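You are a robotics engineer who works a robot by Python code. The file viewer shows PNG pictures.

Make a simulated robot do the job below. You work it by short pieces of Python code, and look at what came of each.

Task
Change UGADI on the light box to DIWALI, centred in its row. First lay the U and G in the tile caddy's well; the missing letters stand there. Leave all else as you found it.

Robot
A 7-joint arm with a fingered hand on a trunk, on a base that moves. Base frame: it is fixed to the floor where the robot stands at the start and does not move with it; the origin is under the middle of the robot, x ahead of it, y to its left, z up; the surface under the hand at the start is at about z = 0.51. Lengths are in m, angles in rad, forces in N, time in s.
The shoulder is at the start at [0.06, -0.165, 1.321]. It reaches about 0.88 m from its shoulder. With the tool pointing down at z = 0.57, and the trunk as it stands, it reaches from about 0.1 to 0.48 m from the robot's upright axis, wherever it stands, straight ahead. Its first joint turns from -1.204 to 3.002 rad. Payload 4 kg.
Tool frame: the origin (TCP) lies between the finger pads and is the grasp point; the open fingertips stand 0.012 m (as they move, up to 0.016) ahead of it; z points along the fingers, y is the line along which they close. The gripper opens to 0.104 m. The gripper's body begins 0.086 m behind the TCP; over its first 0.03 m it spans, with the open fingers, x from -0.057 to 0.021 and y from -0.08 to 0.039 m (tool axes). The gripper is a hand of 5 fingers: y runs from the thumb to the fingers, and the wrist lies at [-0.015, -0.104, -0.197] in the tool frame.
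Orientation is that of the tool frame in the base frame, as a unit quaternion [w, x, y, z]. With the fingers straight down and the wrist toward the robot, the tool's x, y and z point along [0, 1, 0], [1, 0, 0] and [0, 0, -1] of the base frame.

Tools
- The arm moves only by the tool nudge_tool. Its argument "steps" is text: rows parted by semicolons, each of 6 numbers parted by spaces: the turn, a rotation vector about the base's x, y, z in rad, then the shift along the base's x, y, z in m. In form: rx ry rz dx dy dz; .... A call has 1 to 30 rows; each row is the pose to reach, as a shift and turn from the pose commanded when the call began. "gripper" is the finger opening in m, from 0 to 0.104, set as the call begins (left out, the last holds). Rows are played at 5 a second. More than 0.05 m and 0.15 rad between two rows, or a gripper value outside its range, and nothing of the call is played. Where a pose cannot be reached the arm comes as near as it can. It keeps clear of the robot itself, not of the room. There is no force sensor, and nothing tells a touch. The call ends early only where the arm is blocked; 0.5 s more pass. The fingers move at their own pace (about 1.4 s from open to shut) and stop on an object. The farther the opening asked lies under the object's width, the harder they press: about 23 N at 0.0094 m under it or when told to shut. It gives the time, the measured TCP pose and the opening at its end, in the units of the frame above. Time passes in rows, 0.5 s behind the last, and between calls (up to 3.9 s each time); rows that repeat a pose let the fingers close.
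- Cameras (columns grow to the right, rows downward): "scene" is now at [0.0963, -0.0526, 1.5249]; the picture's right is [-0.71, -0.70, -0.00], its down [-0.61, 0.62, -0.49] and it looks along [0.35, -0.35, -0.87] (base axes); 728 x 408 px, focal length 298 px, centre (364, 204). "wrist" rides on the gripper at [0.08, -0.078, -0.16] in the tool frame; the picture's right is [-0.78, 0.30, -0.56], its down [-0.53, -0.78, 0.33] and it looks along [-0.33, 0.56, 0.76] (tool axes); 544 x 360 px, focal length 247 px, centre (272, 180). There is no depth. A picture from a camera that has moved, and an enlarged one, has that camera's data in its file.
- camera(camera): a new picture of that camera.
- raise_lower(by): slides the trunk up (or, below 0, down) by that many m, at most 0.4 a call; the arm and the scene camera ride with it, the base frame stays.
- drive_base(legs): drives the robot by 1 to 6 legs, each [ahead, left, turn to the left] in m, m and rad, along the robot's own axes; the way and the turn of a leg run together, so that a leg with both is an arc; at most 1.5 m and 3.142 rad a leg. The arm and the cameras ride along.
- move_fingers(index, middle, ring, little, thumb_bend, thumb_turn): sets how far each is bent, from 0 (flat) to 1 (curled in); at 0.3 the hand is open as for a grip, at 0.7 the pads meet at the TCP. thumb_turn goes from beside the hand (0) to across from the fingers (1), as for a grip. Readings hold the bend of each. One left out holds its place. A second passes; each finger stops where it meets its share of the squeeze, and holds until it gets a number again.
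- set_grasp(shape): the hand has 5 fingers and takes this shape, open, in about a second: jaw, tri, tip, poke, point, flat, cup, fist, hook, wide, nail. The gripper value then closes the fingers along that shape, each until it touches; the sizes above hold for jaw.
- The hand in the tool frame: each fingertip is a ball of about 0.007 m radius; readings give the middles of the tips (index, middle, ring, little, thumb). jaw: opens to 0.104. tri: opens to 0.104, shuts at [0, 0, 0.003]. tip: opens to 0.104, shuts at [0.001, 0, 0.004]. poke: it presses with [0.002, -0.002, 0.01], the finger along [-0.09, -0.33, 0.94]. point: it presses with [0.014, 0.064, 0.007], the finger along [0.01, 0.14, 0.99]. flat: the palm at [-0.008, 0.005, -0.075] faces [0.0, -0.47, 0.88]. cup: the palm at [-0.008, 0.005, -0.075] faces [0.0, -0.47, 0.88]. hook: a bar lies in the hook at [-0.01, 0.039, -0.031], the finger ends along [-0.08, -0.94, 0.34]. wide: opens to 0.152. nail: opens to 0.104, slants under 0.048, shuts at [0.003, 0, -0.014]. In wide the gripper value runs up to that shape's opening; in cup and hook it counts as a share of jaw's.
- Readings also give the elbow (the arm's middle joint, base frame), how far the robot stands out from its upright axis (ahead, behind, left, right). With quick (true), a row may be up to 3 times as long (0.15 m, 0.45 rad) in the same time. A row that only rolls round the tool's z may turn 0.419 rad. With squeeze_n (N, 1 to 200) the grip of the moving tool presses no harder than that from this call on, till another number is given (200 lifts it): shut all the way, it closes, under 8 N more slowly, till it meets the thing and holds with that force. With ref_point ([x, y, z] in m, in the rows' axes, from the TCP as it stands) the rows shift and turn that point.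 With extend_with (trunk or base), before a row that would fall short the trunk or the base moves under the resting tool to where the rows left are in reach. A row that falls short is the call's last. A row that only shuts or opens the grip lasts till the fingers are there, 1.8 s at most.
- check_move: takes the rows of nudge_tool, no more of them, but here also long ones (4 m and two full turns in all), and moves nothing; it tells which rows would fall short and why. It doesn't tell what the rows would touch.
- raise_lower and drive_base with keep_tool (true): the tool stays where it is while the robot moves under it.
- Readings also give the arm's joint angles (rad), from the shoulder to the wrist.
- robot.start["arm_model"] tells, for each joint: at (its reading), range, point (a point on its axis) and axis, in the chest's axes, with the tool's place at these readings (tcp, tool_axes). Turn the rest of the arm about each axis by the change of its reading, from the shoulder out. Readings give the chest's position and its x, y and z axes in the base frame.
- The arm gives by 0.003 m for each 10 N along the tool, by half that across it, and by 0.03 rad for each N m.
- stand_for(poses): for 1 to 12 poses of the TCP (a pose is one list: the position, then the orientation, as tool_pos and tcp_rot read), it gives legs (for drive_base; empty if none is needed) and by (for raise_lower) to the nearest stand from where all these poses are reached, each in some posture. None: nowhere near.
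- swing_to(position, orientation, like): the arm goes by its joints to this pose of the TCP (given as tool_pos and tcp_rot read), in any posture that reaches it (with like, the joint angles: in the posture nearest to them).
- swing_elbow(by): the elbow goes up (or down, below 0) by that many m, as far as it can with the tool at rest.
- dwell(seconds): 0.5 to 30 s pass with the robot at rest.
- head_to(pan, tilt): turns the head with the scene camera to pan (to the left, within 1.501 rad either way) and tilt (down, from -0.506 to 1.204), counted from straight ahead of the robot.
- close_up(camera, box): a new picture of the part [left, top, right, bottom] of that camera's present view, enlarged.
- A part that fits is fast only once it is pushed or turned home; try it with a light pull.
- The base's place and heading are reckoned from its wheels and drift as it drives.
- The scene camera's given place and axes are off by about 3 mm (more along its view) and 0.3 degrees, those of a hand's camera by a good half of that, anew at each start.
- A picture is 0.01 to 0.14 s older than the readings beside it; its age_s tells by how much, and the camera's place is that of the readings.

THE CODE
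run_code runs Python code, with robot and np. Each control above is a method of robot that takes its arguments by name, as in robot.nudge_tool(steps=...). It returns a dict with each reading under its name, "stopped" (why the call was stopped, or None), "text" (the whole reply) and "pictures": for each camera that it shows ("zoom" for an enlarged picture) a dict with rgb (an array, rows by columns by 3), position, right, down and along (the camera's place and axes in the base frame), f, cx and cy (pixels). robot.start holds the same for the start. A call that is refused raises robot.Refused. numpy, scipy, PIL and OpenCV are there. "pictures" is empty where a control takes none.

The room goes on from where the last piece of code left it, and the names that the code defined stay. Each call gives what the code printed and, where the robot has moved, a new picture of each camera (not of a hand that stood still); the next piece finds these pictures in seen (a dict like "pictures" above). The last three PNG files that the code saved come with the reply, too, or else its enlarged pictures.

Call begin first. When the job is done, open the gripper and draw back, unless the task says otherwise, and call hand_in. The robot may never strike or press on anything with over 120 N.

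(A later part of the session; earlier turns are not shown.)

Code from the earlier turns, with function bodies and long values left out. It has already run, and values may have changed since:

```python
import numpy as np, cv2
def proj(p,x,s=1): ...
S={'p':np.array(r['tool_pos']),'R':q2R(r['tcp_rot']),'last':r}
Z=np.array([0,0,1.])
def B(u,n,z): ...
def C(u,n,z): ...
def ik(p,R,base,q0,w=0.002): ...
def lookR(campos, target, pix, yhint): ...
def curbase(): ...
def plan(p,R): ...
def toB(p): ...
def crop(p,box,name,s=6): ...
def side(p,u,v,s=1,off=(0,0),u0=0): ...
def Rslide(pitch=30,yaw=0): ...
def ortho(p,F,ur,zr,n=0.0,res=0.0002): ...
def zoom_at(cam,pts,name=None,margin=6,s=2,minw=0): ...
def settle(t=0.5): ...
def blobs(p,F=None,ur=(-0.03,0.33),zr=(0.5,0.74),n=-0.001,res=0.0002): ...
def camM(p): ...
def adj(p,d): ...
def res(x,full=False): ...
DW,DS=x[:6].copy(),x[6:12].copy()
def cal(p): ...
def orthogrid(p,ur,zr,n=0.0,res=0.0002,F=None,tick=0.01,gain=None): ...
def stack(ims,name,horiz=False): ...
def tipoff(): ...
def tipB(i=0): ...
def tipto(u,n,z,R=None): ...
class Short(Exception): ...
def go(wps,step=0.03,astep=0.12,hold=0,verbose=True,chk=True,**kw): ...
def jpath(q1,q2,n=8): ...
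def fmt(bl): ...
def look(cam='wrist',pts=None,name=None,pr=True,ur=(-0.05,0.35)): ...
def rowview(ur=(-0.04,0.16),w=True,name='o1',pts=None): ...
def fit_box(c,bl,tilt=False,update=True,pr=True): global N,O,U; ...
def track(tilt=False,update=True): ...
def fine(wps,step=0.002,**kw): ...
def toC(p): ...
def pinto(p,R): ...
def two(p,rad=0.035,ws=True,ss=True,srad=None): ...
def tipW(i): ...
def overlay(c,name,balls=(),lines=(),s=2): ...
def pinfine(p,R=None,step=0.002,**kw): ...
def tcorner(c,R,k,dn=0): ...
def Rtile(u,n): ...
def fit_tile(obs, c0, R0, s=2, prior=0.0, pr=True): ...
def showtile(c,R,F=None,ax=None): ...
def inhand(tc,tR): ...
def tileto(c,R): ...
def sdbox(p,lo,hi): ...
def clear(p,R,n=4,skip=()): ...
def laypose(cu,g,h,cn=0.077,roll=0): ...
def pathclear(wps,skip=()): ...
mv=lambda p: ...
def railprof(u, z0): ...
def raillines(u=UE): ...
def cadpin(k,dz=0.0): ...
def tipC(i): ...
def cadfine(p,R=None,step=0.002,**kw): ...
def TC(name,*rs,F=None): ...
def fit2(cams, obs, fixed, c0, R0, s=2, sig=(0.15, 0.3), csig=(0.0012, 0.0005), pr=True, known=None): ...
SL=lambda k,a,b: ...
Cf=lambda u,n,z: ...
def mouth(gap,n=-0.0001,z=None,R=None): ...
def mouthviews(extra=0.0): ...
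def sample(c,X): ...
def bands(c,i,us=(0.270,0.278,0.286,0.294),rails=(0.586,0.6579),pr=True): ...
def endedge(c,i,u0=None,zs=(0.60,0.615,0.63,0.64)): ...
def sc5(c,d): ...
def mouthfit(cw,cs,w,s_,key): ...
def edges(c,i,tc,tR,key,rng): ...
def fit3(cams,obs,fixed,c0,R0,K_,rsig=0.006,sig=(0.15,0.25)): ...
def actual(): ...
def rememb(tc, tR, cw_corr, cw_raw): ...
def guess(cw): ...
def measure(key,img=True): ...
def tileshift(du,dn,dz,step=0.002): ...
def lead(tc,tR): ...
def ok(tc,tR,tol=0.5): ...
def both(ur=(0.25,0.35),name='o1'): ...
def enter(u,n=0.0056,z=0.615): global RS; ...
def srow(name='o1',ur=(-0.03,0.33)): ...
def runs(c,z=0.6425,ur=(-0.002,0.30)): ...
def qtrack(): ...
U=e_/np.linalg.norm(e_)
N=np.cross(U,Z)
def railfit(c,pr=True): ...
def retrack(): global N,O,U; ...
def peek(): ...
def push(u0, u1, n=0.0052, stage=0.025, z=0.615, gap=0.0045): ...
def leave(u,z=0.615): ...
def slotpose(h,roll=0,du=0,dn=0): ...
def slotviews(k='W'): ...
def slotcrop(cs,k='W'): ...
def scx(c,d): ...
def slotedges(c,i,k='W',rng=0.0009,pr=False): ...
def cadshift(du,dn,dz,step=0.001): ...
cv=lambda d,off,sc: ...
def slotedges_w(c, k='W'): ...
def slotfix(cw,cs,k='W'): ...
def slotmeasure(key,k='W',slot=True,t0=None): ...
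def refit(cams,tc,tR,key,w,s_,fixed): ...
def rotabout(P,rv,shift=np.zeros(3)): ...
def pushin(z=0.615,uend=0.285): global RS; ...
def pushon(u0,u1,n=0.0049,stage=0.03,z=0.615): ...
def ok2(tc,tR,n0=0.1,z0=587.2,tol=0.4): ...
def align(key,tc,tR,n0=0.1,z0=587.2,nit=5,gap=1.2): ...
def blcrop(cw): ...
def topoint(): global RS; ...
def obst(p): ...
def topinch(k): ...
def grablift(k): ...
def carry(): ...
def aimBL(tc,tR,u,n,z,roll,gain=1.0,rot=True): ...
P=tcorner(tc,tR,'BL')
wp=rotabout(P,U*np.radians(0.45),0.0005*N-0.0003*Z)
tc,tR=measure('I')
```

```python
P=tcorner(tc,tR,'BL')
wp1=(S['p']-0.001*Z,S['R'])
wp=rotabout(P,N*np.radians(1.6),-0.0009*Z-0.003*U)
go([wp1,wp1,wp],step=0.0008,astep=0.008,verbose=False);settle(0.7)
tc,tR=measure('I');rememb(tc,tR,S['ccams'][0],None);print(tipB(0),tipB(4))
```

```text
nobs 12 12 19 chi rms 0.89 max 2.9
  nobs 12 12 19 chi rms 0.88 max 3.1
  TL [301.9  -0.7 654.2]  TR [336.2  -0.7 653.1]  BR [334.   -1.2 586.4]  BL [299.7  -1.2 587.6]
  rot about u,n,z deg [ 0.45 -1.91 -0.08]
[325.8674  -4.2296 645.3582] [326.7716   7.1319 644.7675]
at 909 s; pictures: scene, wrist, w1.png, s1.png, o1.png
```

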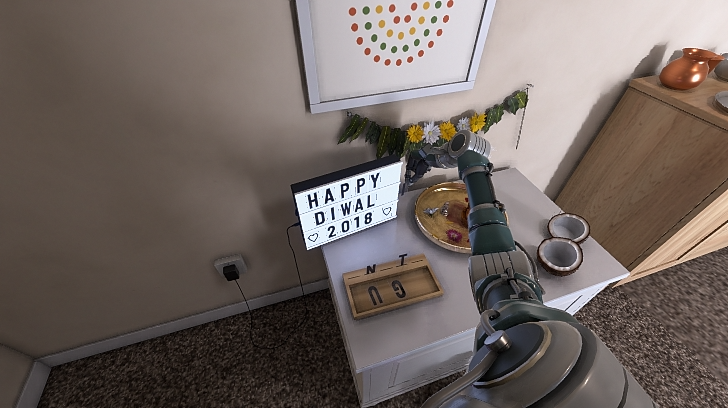

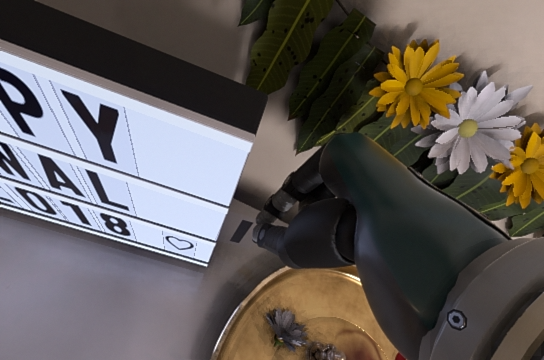

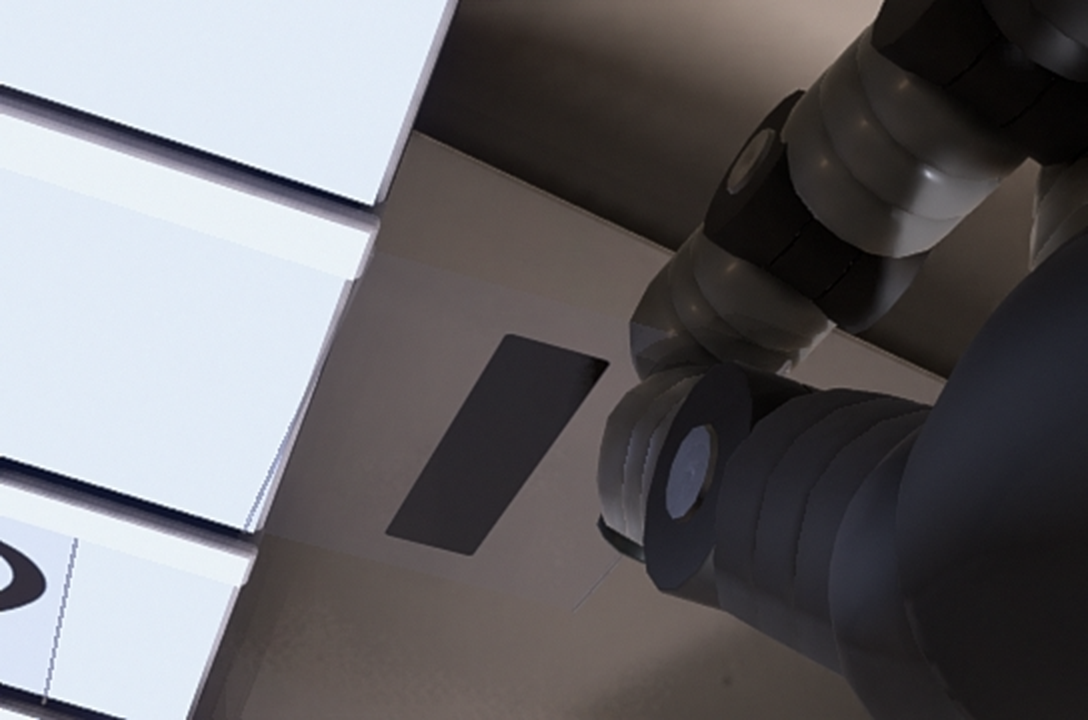

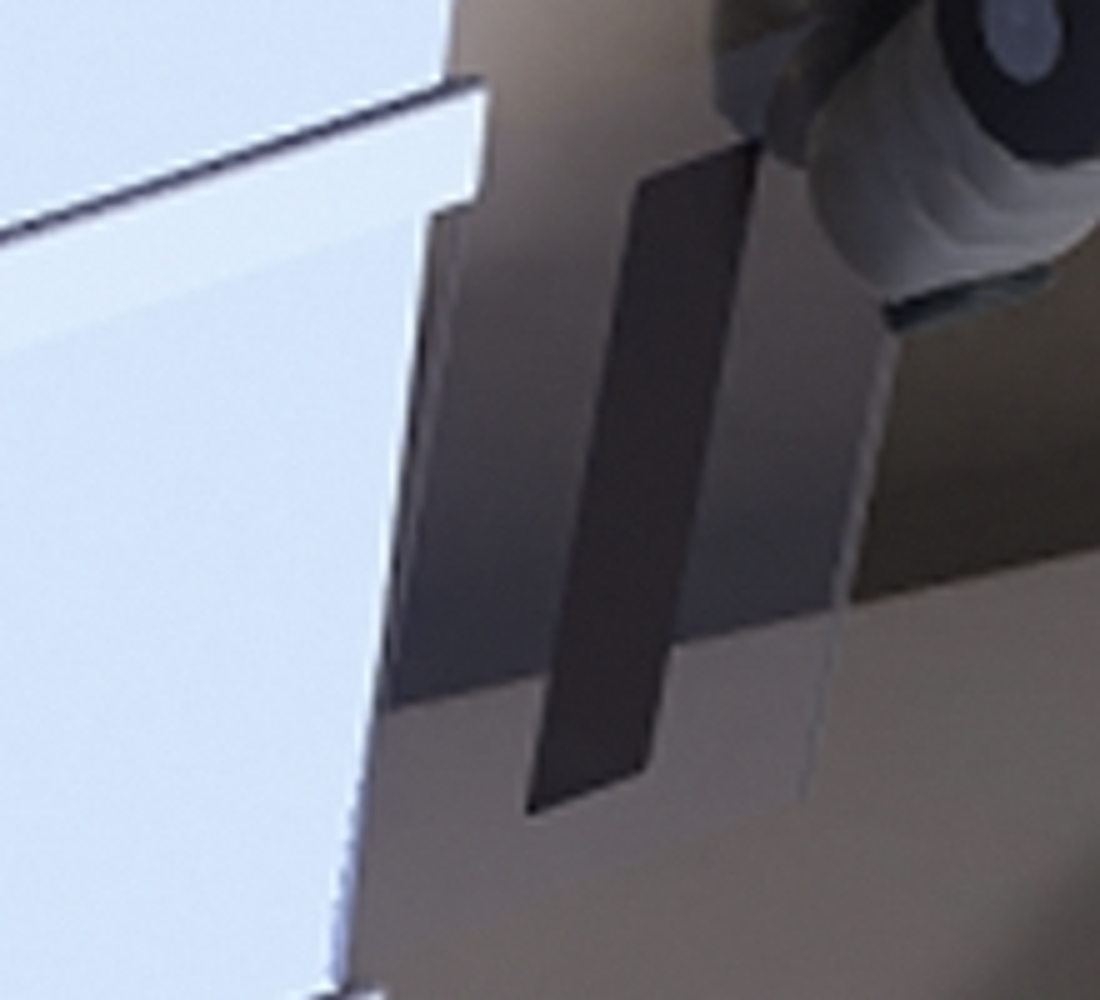

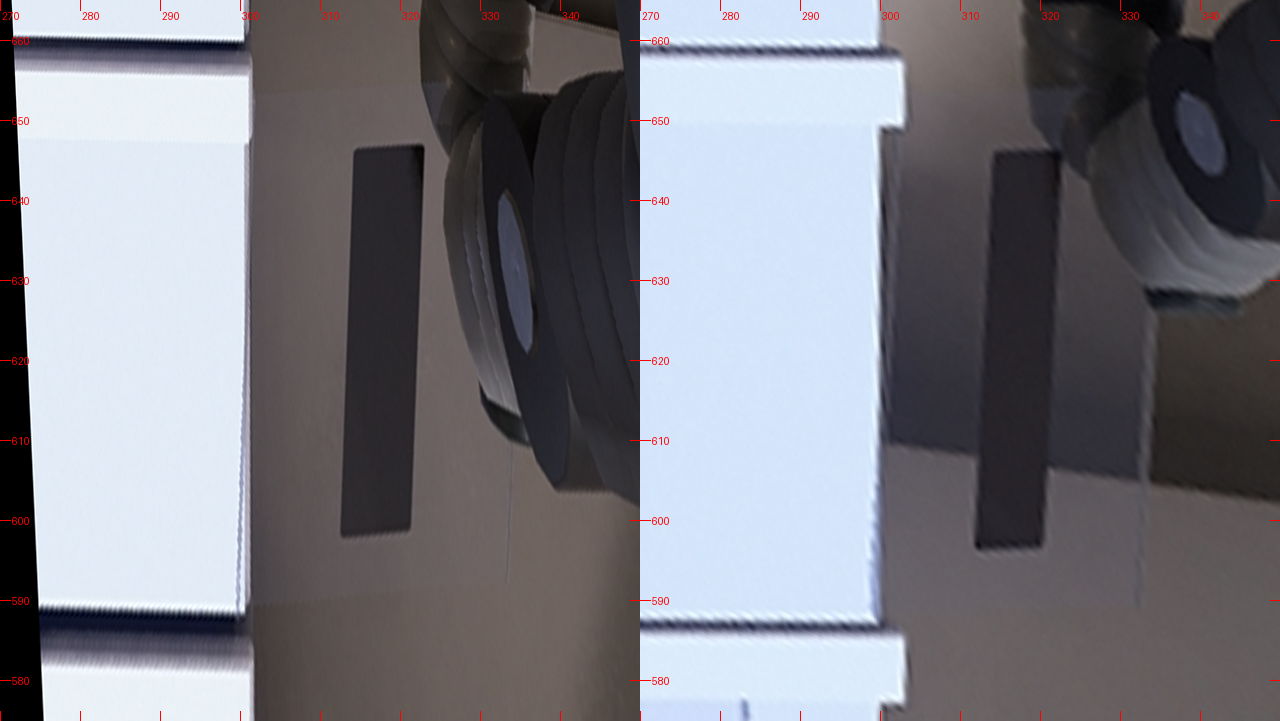

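```python
c,bl=look('scene',[B(u,0,z) for u in (-0.03,0.33) for z in (0.51,0.73)],pr=False);fit_box(c,bl,True,False)
go([(S['p']+0.005*U,None)],step=0.001,verbose=False);settle(0.8)
c,bl=look('scene',[B(u,0,z) for u in (-0.03,0.33) for z in (0.51,0.73)],pr=False);fit_box(c,bl,True,False)
c=retrack();c=retrack();print(runs(c))
tc,tR=measure('I')
```

```text
box: n=9 du -3.2 dnL -1.6 dnR 1.6 tilt(mm at row) 0.0 rms 0.53 | total L [10.8 -0.3] R [7.9 0.4]
box: n=9 du -3.1 dnL -1.7 dnR 1.5 tilt(mm at row) 0.0 rms 0.53 | total L [10.8 -0.4] R [8.  0.3]
rails: n=40 dnL 0.63 dnR 1.05 rms 0.10 upper-lower 0.18
moved since last L [1.7 2.8] R [-1.8  3.6] | total L [10.2 -0.2] R [7.  0.5]
mid (53.3,620.8,984) (91.0,620.8,440) (131.1,620.8,1011) (170.3,620.9,809) (209.2,620.8,555)
rails: n=40 dnL 0.66 dnR 1.02 rms 0.10 upper-lower 0.19
moved since last L [-0.  0.] R [-0.  0.] | total L [10.2 -0.2] R [7.  0.5]
mid (53.4,620.8,987) (91.0,620.8,441) (131.1,620.8,1012) (170.3,620.8,809) (209.2,620.8,549)
[(-2.0, 1.1), (40.4, 63.0), (86.6, 95.3), (115.9, 122.5), (128.1, 134.4), (140.1, 146.2), (165.5, 175.3), (197.4, 205.4)]
  nobs 12 12 22 chi rms 0.36 max 1.0
  nobs 12 12 22 chi rms 0.34 max 0.9
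  TL [305.8  -0.9 653.8]  TR [340.1  -1.3 653.3]  BR [339.2  -2.1 586.6]  BL [304.9  -1.7 587.1]
  rot about u,n,z deg [ 0.69 -0.8   0.66]
at 911 s; pictures: scene, wrist, w1.png, s1.png, o1.png
```

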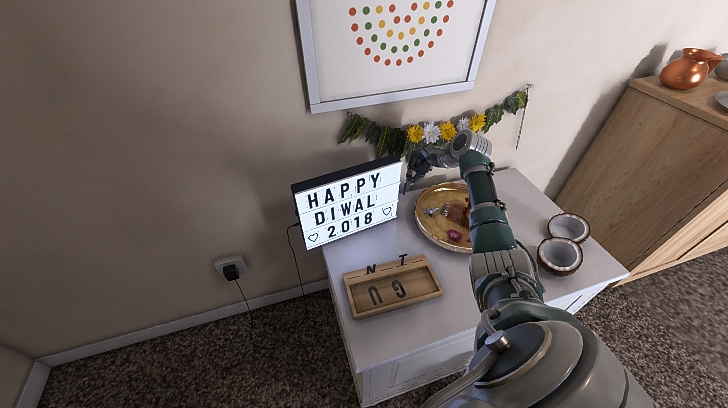

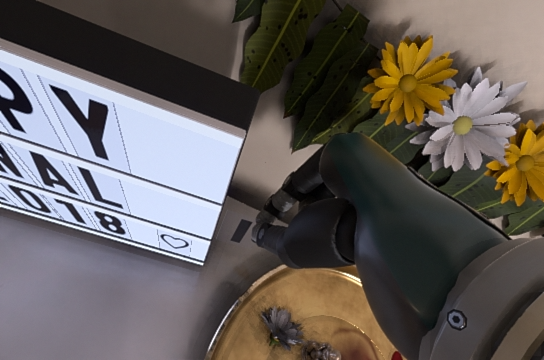

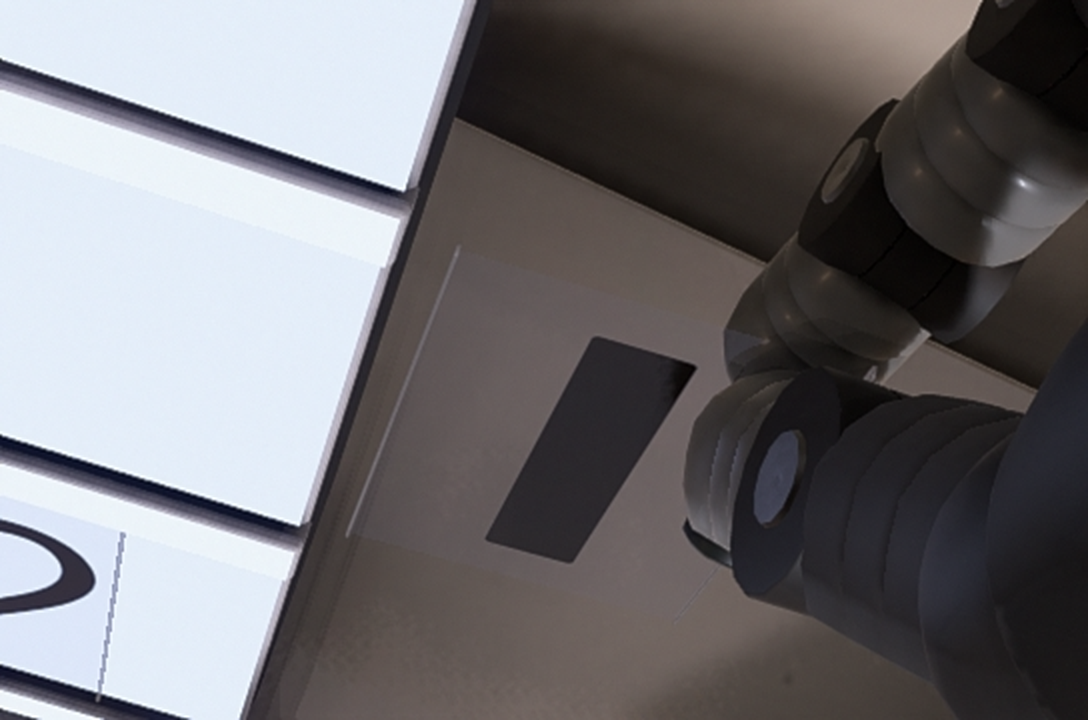

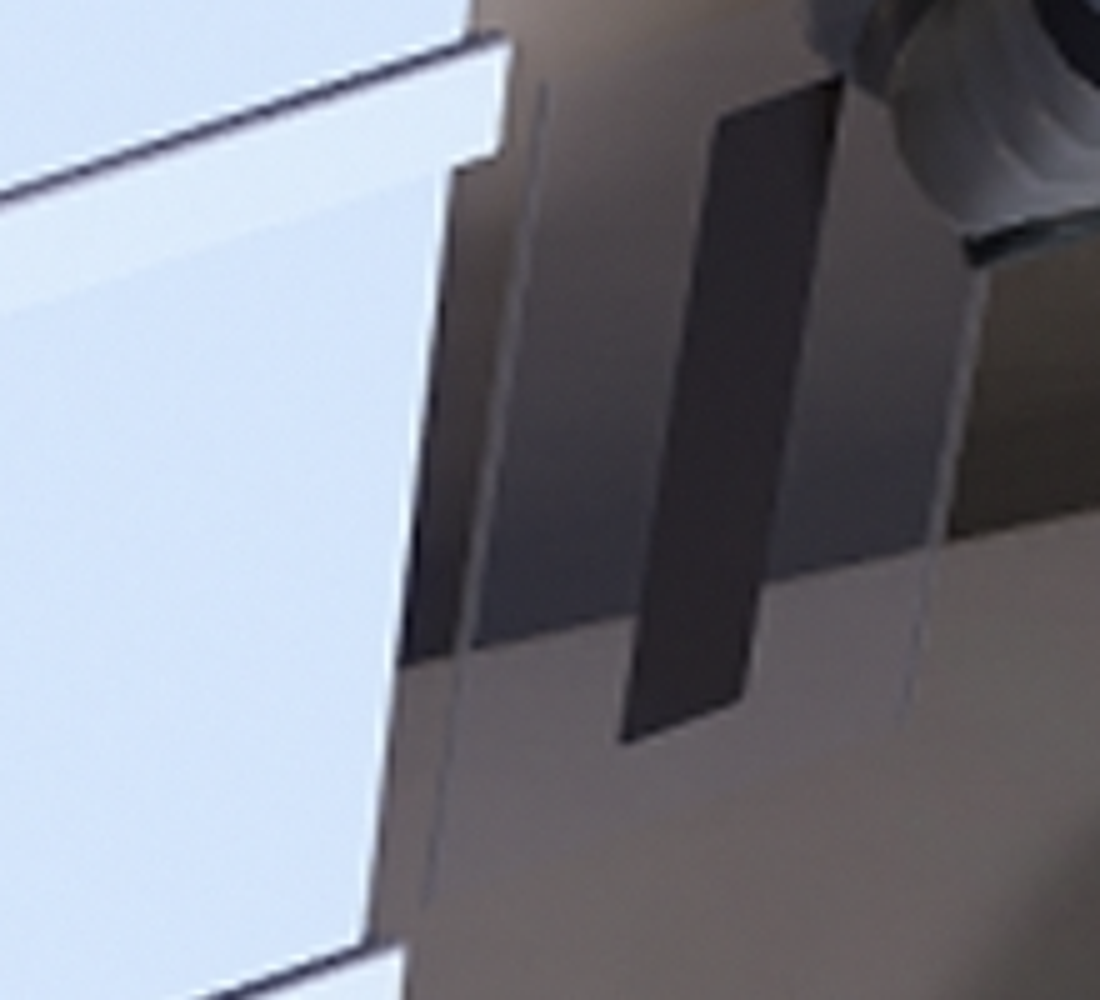

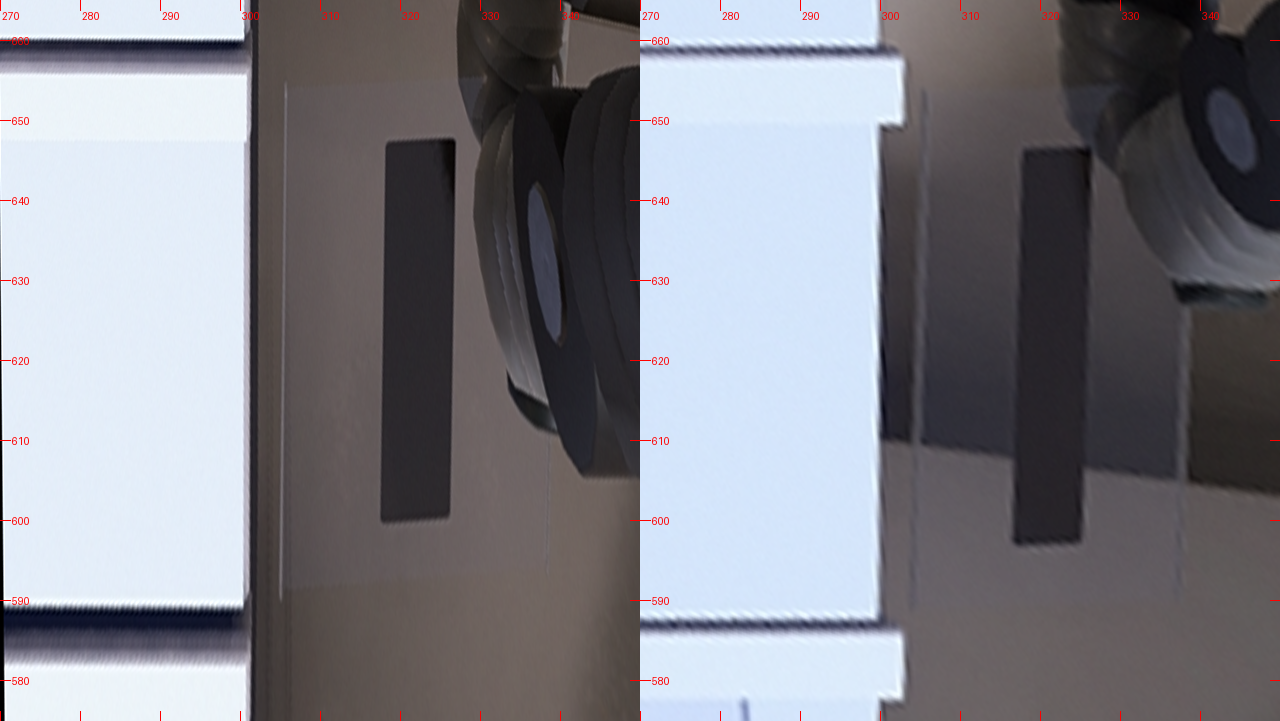

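```python
rememb(tc,tR,S['ccams'][0],None)
wp=aimBL(tc,tR,0.3045,0.0002,0.5876,-2.5)
go([wp],step=0.001,astep=0.01,verbose=False);settle(0.7)
tc,tR=measure('I',img=False);rememb(tc,tR,S['ccams'][0],None)
wp=aimBL(tc,tR,0.3025,0.0002,0.5876,-2.5,gain=0.6,rot=False)
go([wp],step=0.001,astep=0.01,verbose=False);settle(0.7)
tc,tR=measure('I');rememb(tc,tR,S['ccams'][0],None)
x0,y0=blcrop(S['ccams'][0])
```

```text
nobs 12 12 22 chi rms 0.37 max 1.0
  nobs 12 12 22 chi rms 0.36 max 1.0
  TL [307.2   0.8 654.3]  TR [341.5   0.8 653. ]  BR [338.9   0.7 586.3]  BL [304.6   0.7 587.7]
  rot about u,n,z deg [ 0.11 -2.23  0.11]
  nobs 12 12 22 chi rms 0.36 max 1.0
  nobs 12 12 22 chi rms 0.35 max 1.0
  TL [305.1   0.1 654.1]  TR [339.4  -0.1 652.8]  BR [336.8  -0.2 586.1]  BL [302.5  -0.  587.5]
  rot about u,n,z deg [ 0.09 -2.26  0.2 ]
at 915 s; pictures: scene, wrist, s1.png, o1.png, o2.png
```

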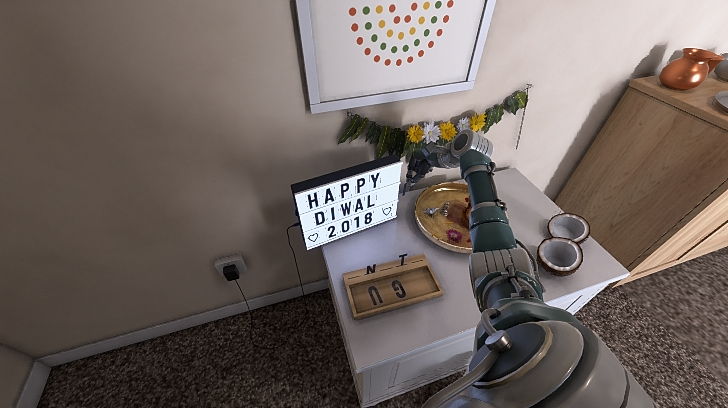

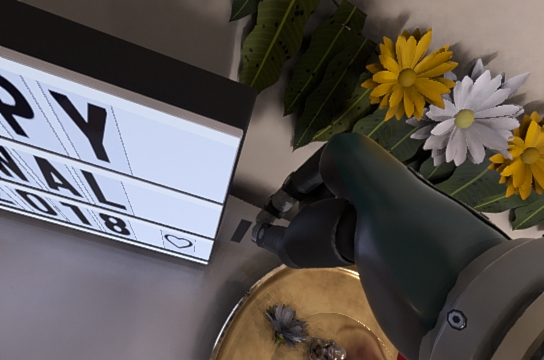

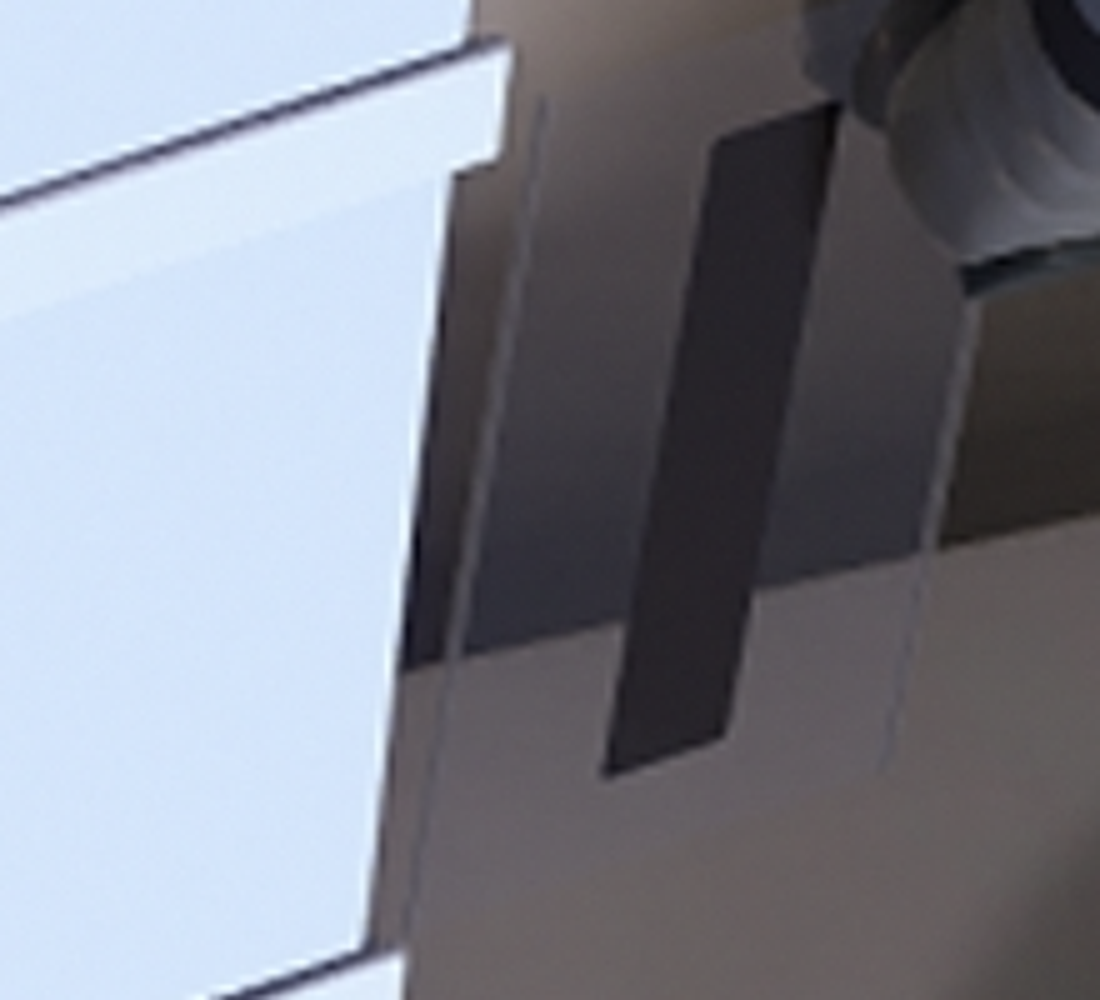

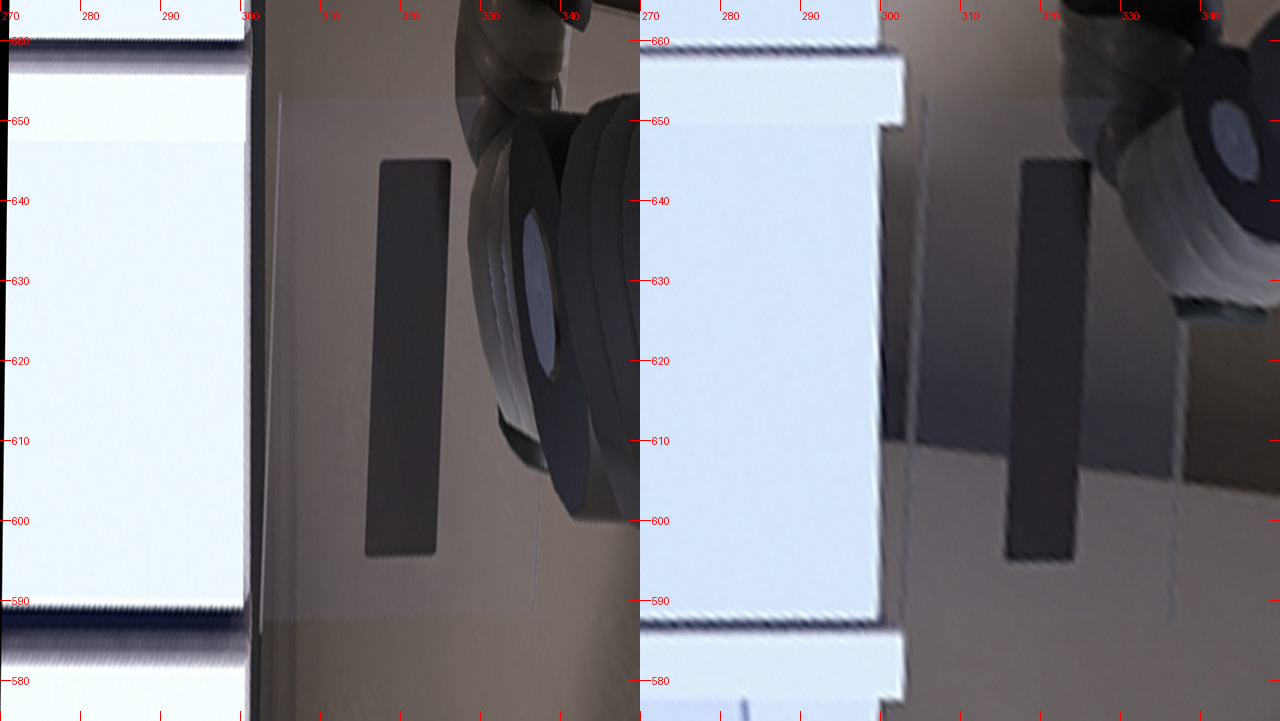

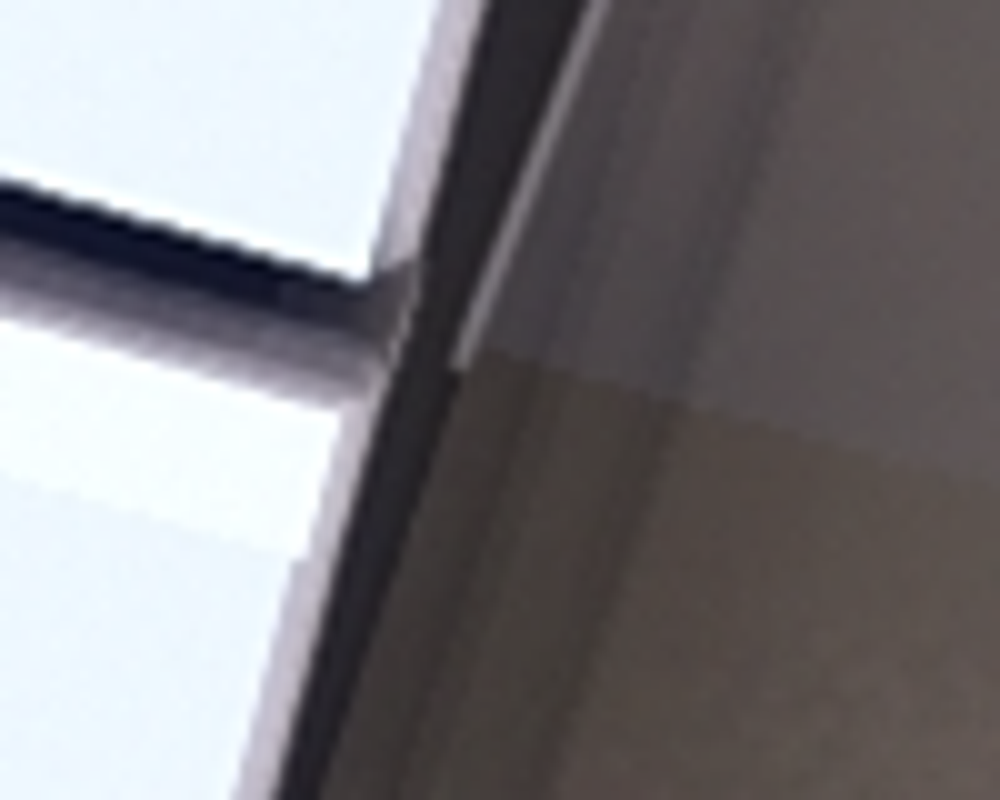

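```python
tileshift(-0.0027,0,0,step=0.001)
tc,tR=measure('I',img=False);rememb(tc,tR,S['ccams'][0],None)
a,b=lead(tc,tR)
if b[0]<300.9:
    tileshift(0,(0.15-a[1])/1000*0.7,(586.5-b[2])/1000,step=0.0007)
tc,tR=measure('I');rememb(tc,tR,S['ccams'][0],None)
x0,y0=blcrop(S['ccams'][0])
```

```text
errB [ 0.7  0.  -1.6]
  nobs 12 12 22 chi rms 0.45 max 1.8
  nobs 12 12 22 chi rms 0.46 max 1.9
  TL [302.8  -0.2 653.6]  TR [337.1  -0.3 652.3]  BR [334.6  -0.4 585.7]  BL [300.3  -0.3 587. ]
  rot about u,n,z deg [ 0.07 -2.14  0.21]
errB [ 1.1 -0.4 -1.1]
  nobs 12 12 22 chi rms 0.34 max 1.0
  nobs 12 12 22 chi rms 0.35 max 1.0
  TL [303.1  -0.4 653.6]  TR [337.3  -0.5 652.3]  BR [334.8  -0.6 585.6]  BL [300.6  -0.5 586.9]
  rot about u,n,z deg [ 0.11 -2.15  0.24]
at 918 s; pictures: scene, wrist, s1.png, o1.png, o2.png
```

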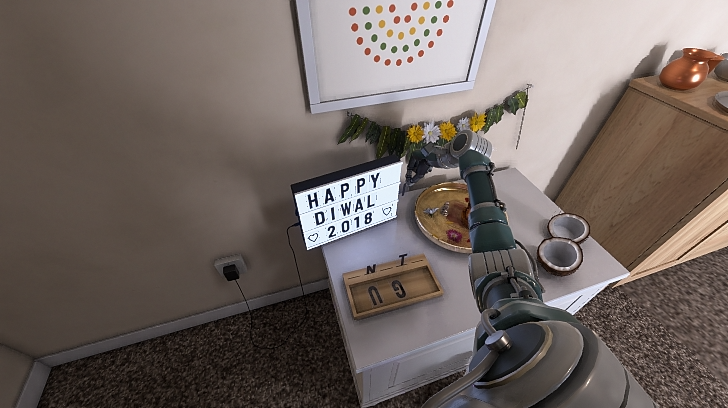

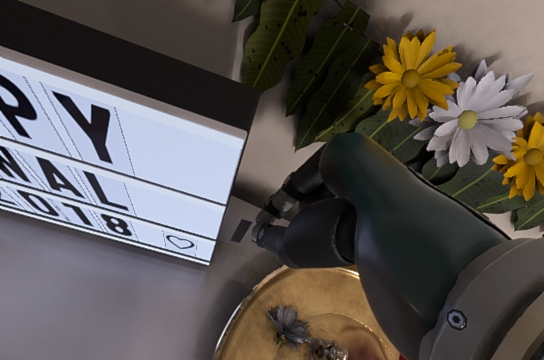

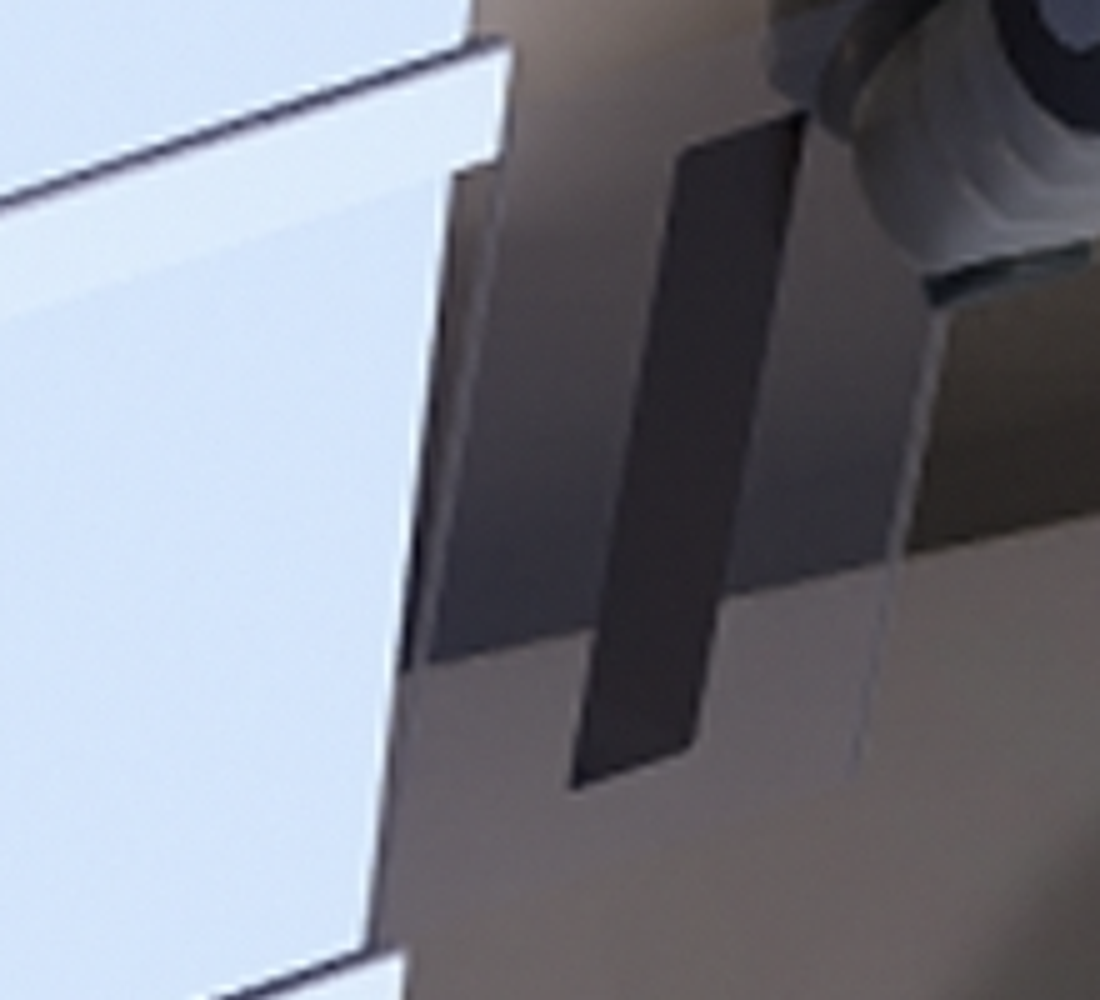

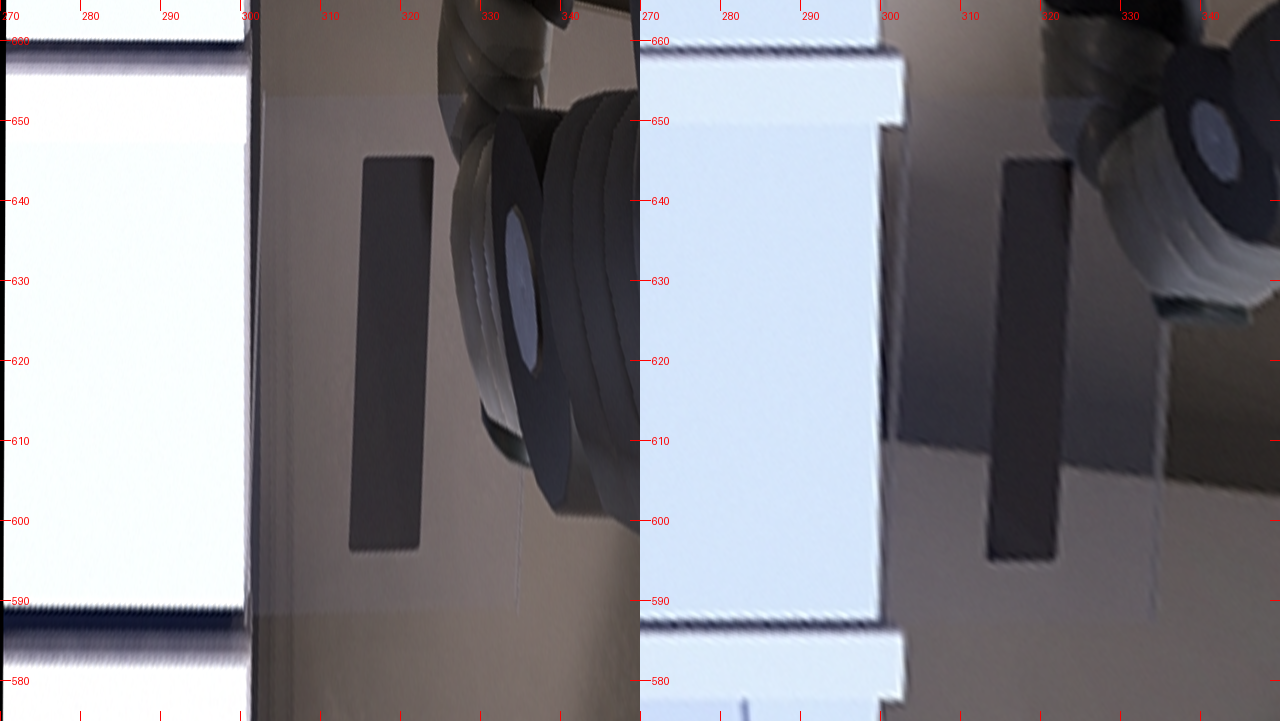

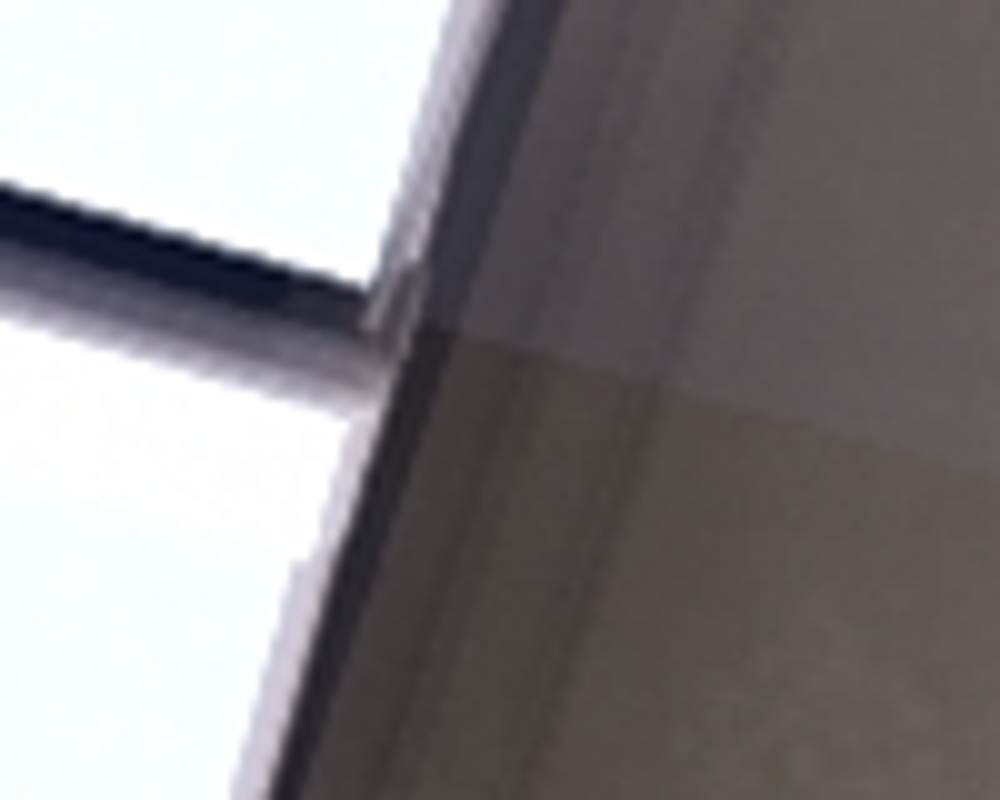

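```python
tileshift(-0.0032,0.0004,-0.0002,step=0.0008)
tc,tR=measure('I');rememb(tc,tR,S['ccams'][0],None)
c,bl=look('scene',[B(u,0,z) for u in (-0.03,0.33) for z in (0.51,0.73)],pr=False);fit_box(c,bl,False,False)
stack([orthogrid(c_,(0.27,0.35),(0.575,0.665),0,0.000125) for c_ in S['ccams']],'o1',True)
```

```text
errB [-0.2 -1.9 -1.7]
  nobs 12 12 22 chi rms 2.53 max 15.5
  nobs 12 12 22 chi rms 2.57 max 15.8
  TL [302.1  -0.4 652.9]  TR [336.4  -0.7 650.5]  BR [331.7  -0.9 584. ]  BL [297.5  -0.7 586.4]
  rot about u,n,z deg [ 0.24 -4.01  0.45]
box: n=9 du -1.1 dnL -0.9 dnR -0.4 tilt(mm at row) 0.0 rms 0.58 | total L [11.3  0.7] R [7.6 1.5]
at 920 s; pictures: scene, wrist, w1.png, s1.png, o1.png
```

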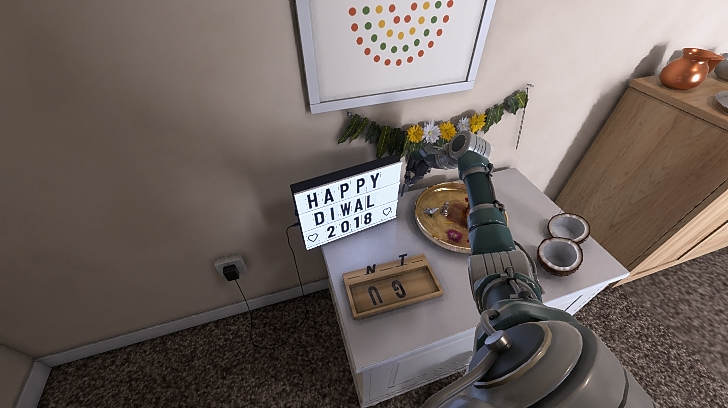

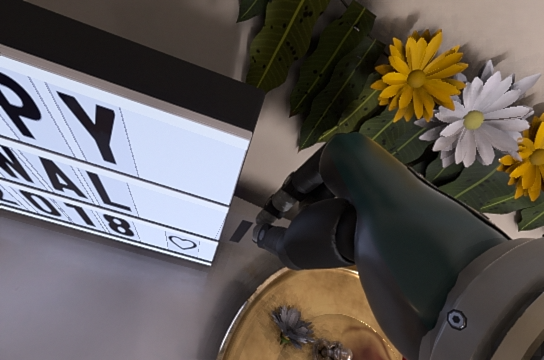

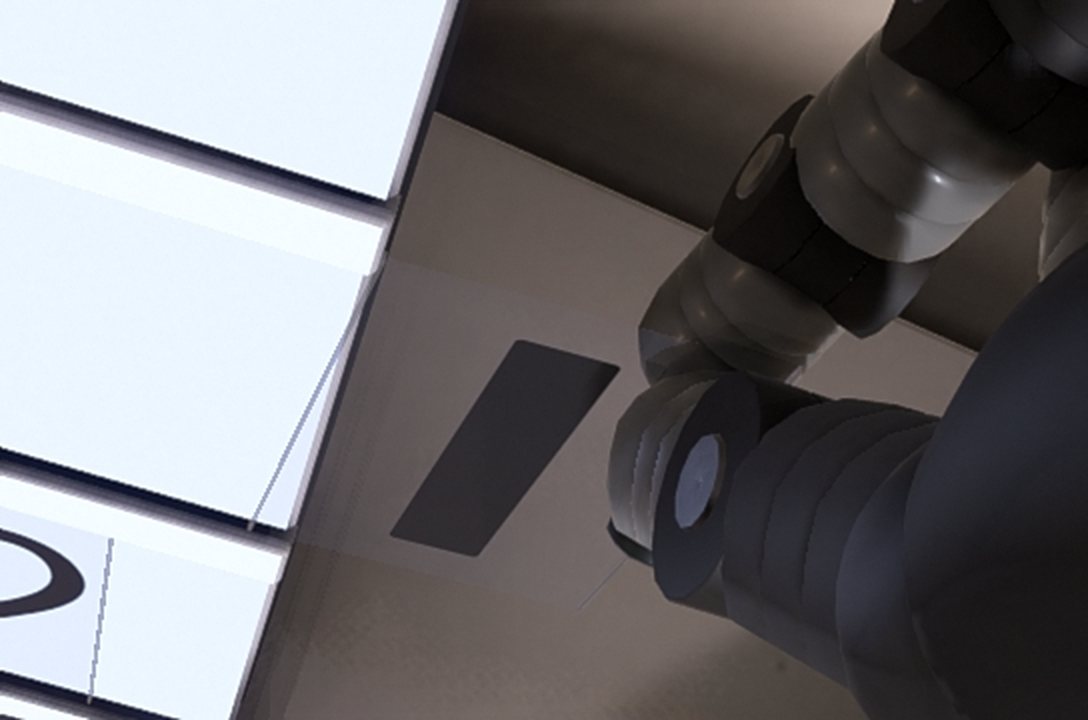

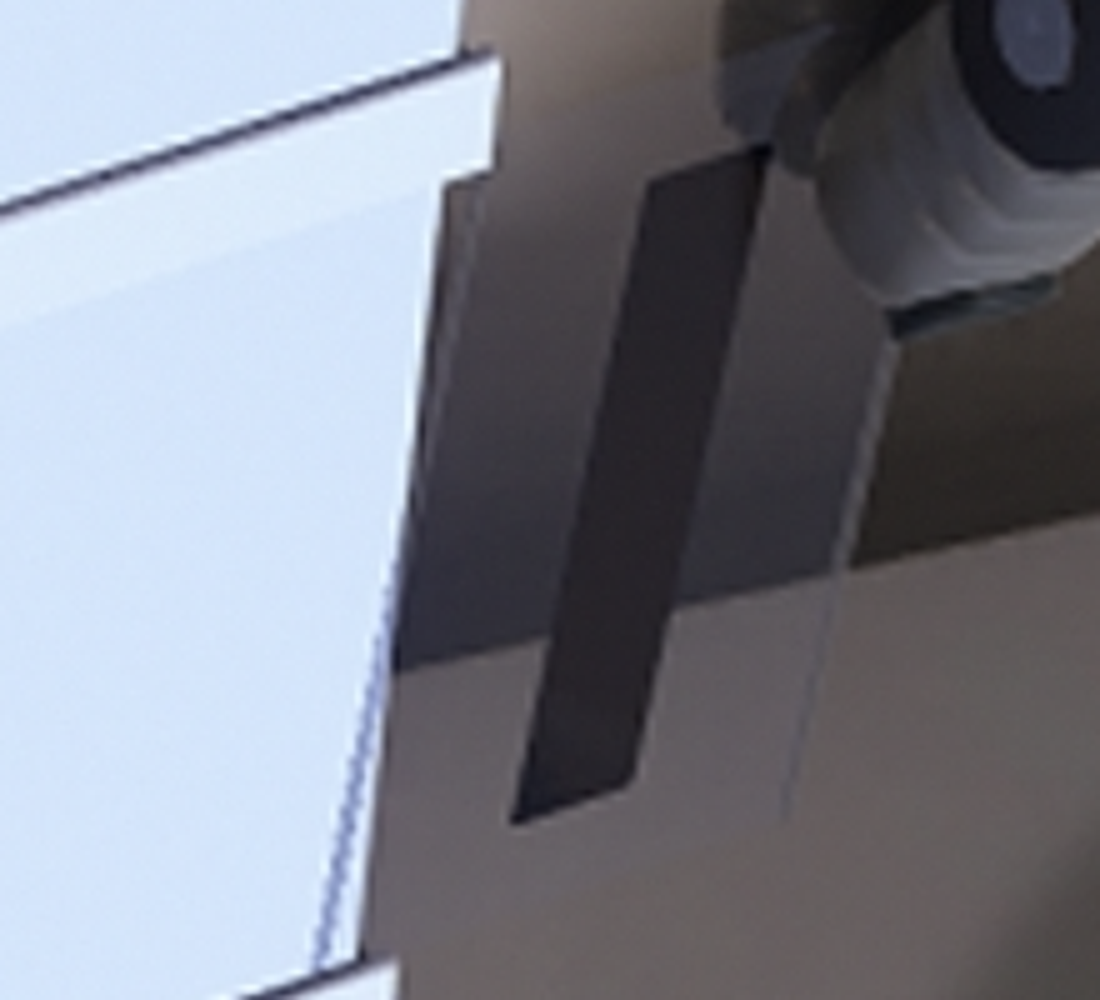

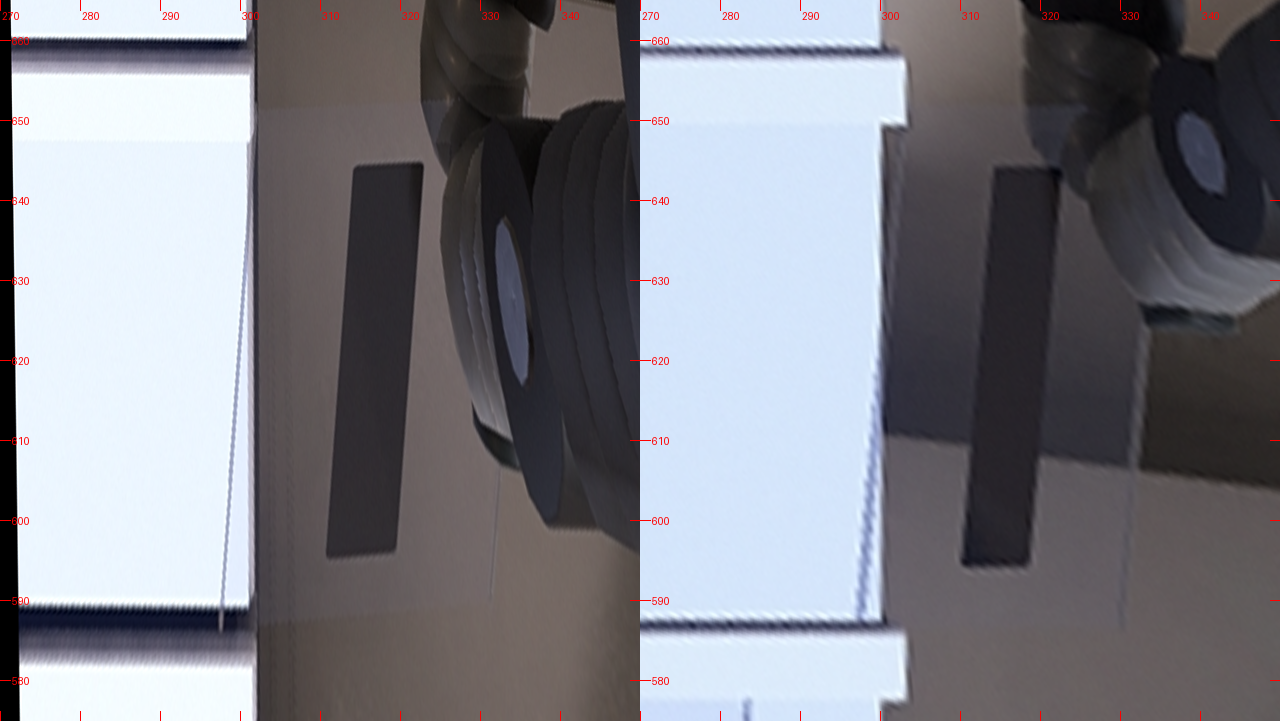

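```python
c=retrack()
pts=[B(u,0,z) for u in (0.29,0.315) for z in (0.64,0.664)]
cwz=adj(zoom_at('wrist',pts,'o1',margin=3),DW)
csz=adj(zoom_at('scene',[B(u,0,z) for u in (0.272,0.352) for z in (0.58,0.662)]),DS)
px=proj(csz,B(0.3014,0,0.653));x0,y0=int(px[0])-35,int(px[1])-30
crop(csz,(x0,y0,x0+80,y0+60),'o2',12)
print(toB(cwz['position']))
```

```text
rails: n=40 dnL 0.62 dnR 1.02 rms 0.10 upper-lower 0.19
moved since last L [0.5 1. ] R [-0.4  1.2] | total L [10.7  0.8] R [6.6 1.7]
mid (53.3,620.8,986) (91.0,620.9,440) (131.2,620.8,1012) (170.4,620.8,808) (209.1,620.8,551)
[0.3027 0.0858 0.8173]
at 920 s; pictures: o1.png, o2.png
```

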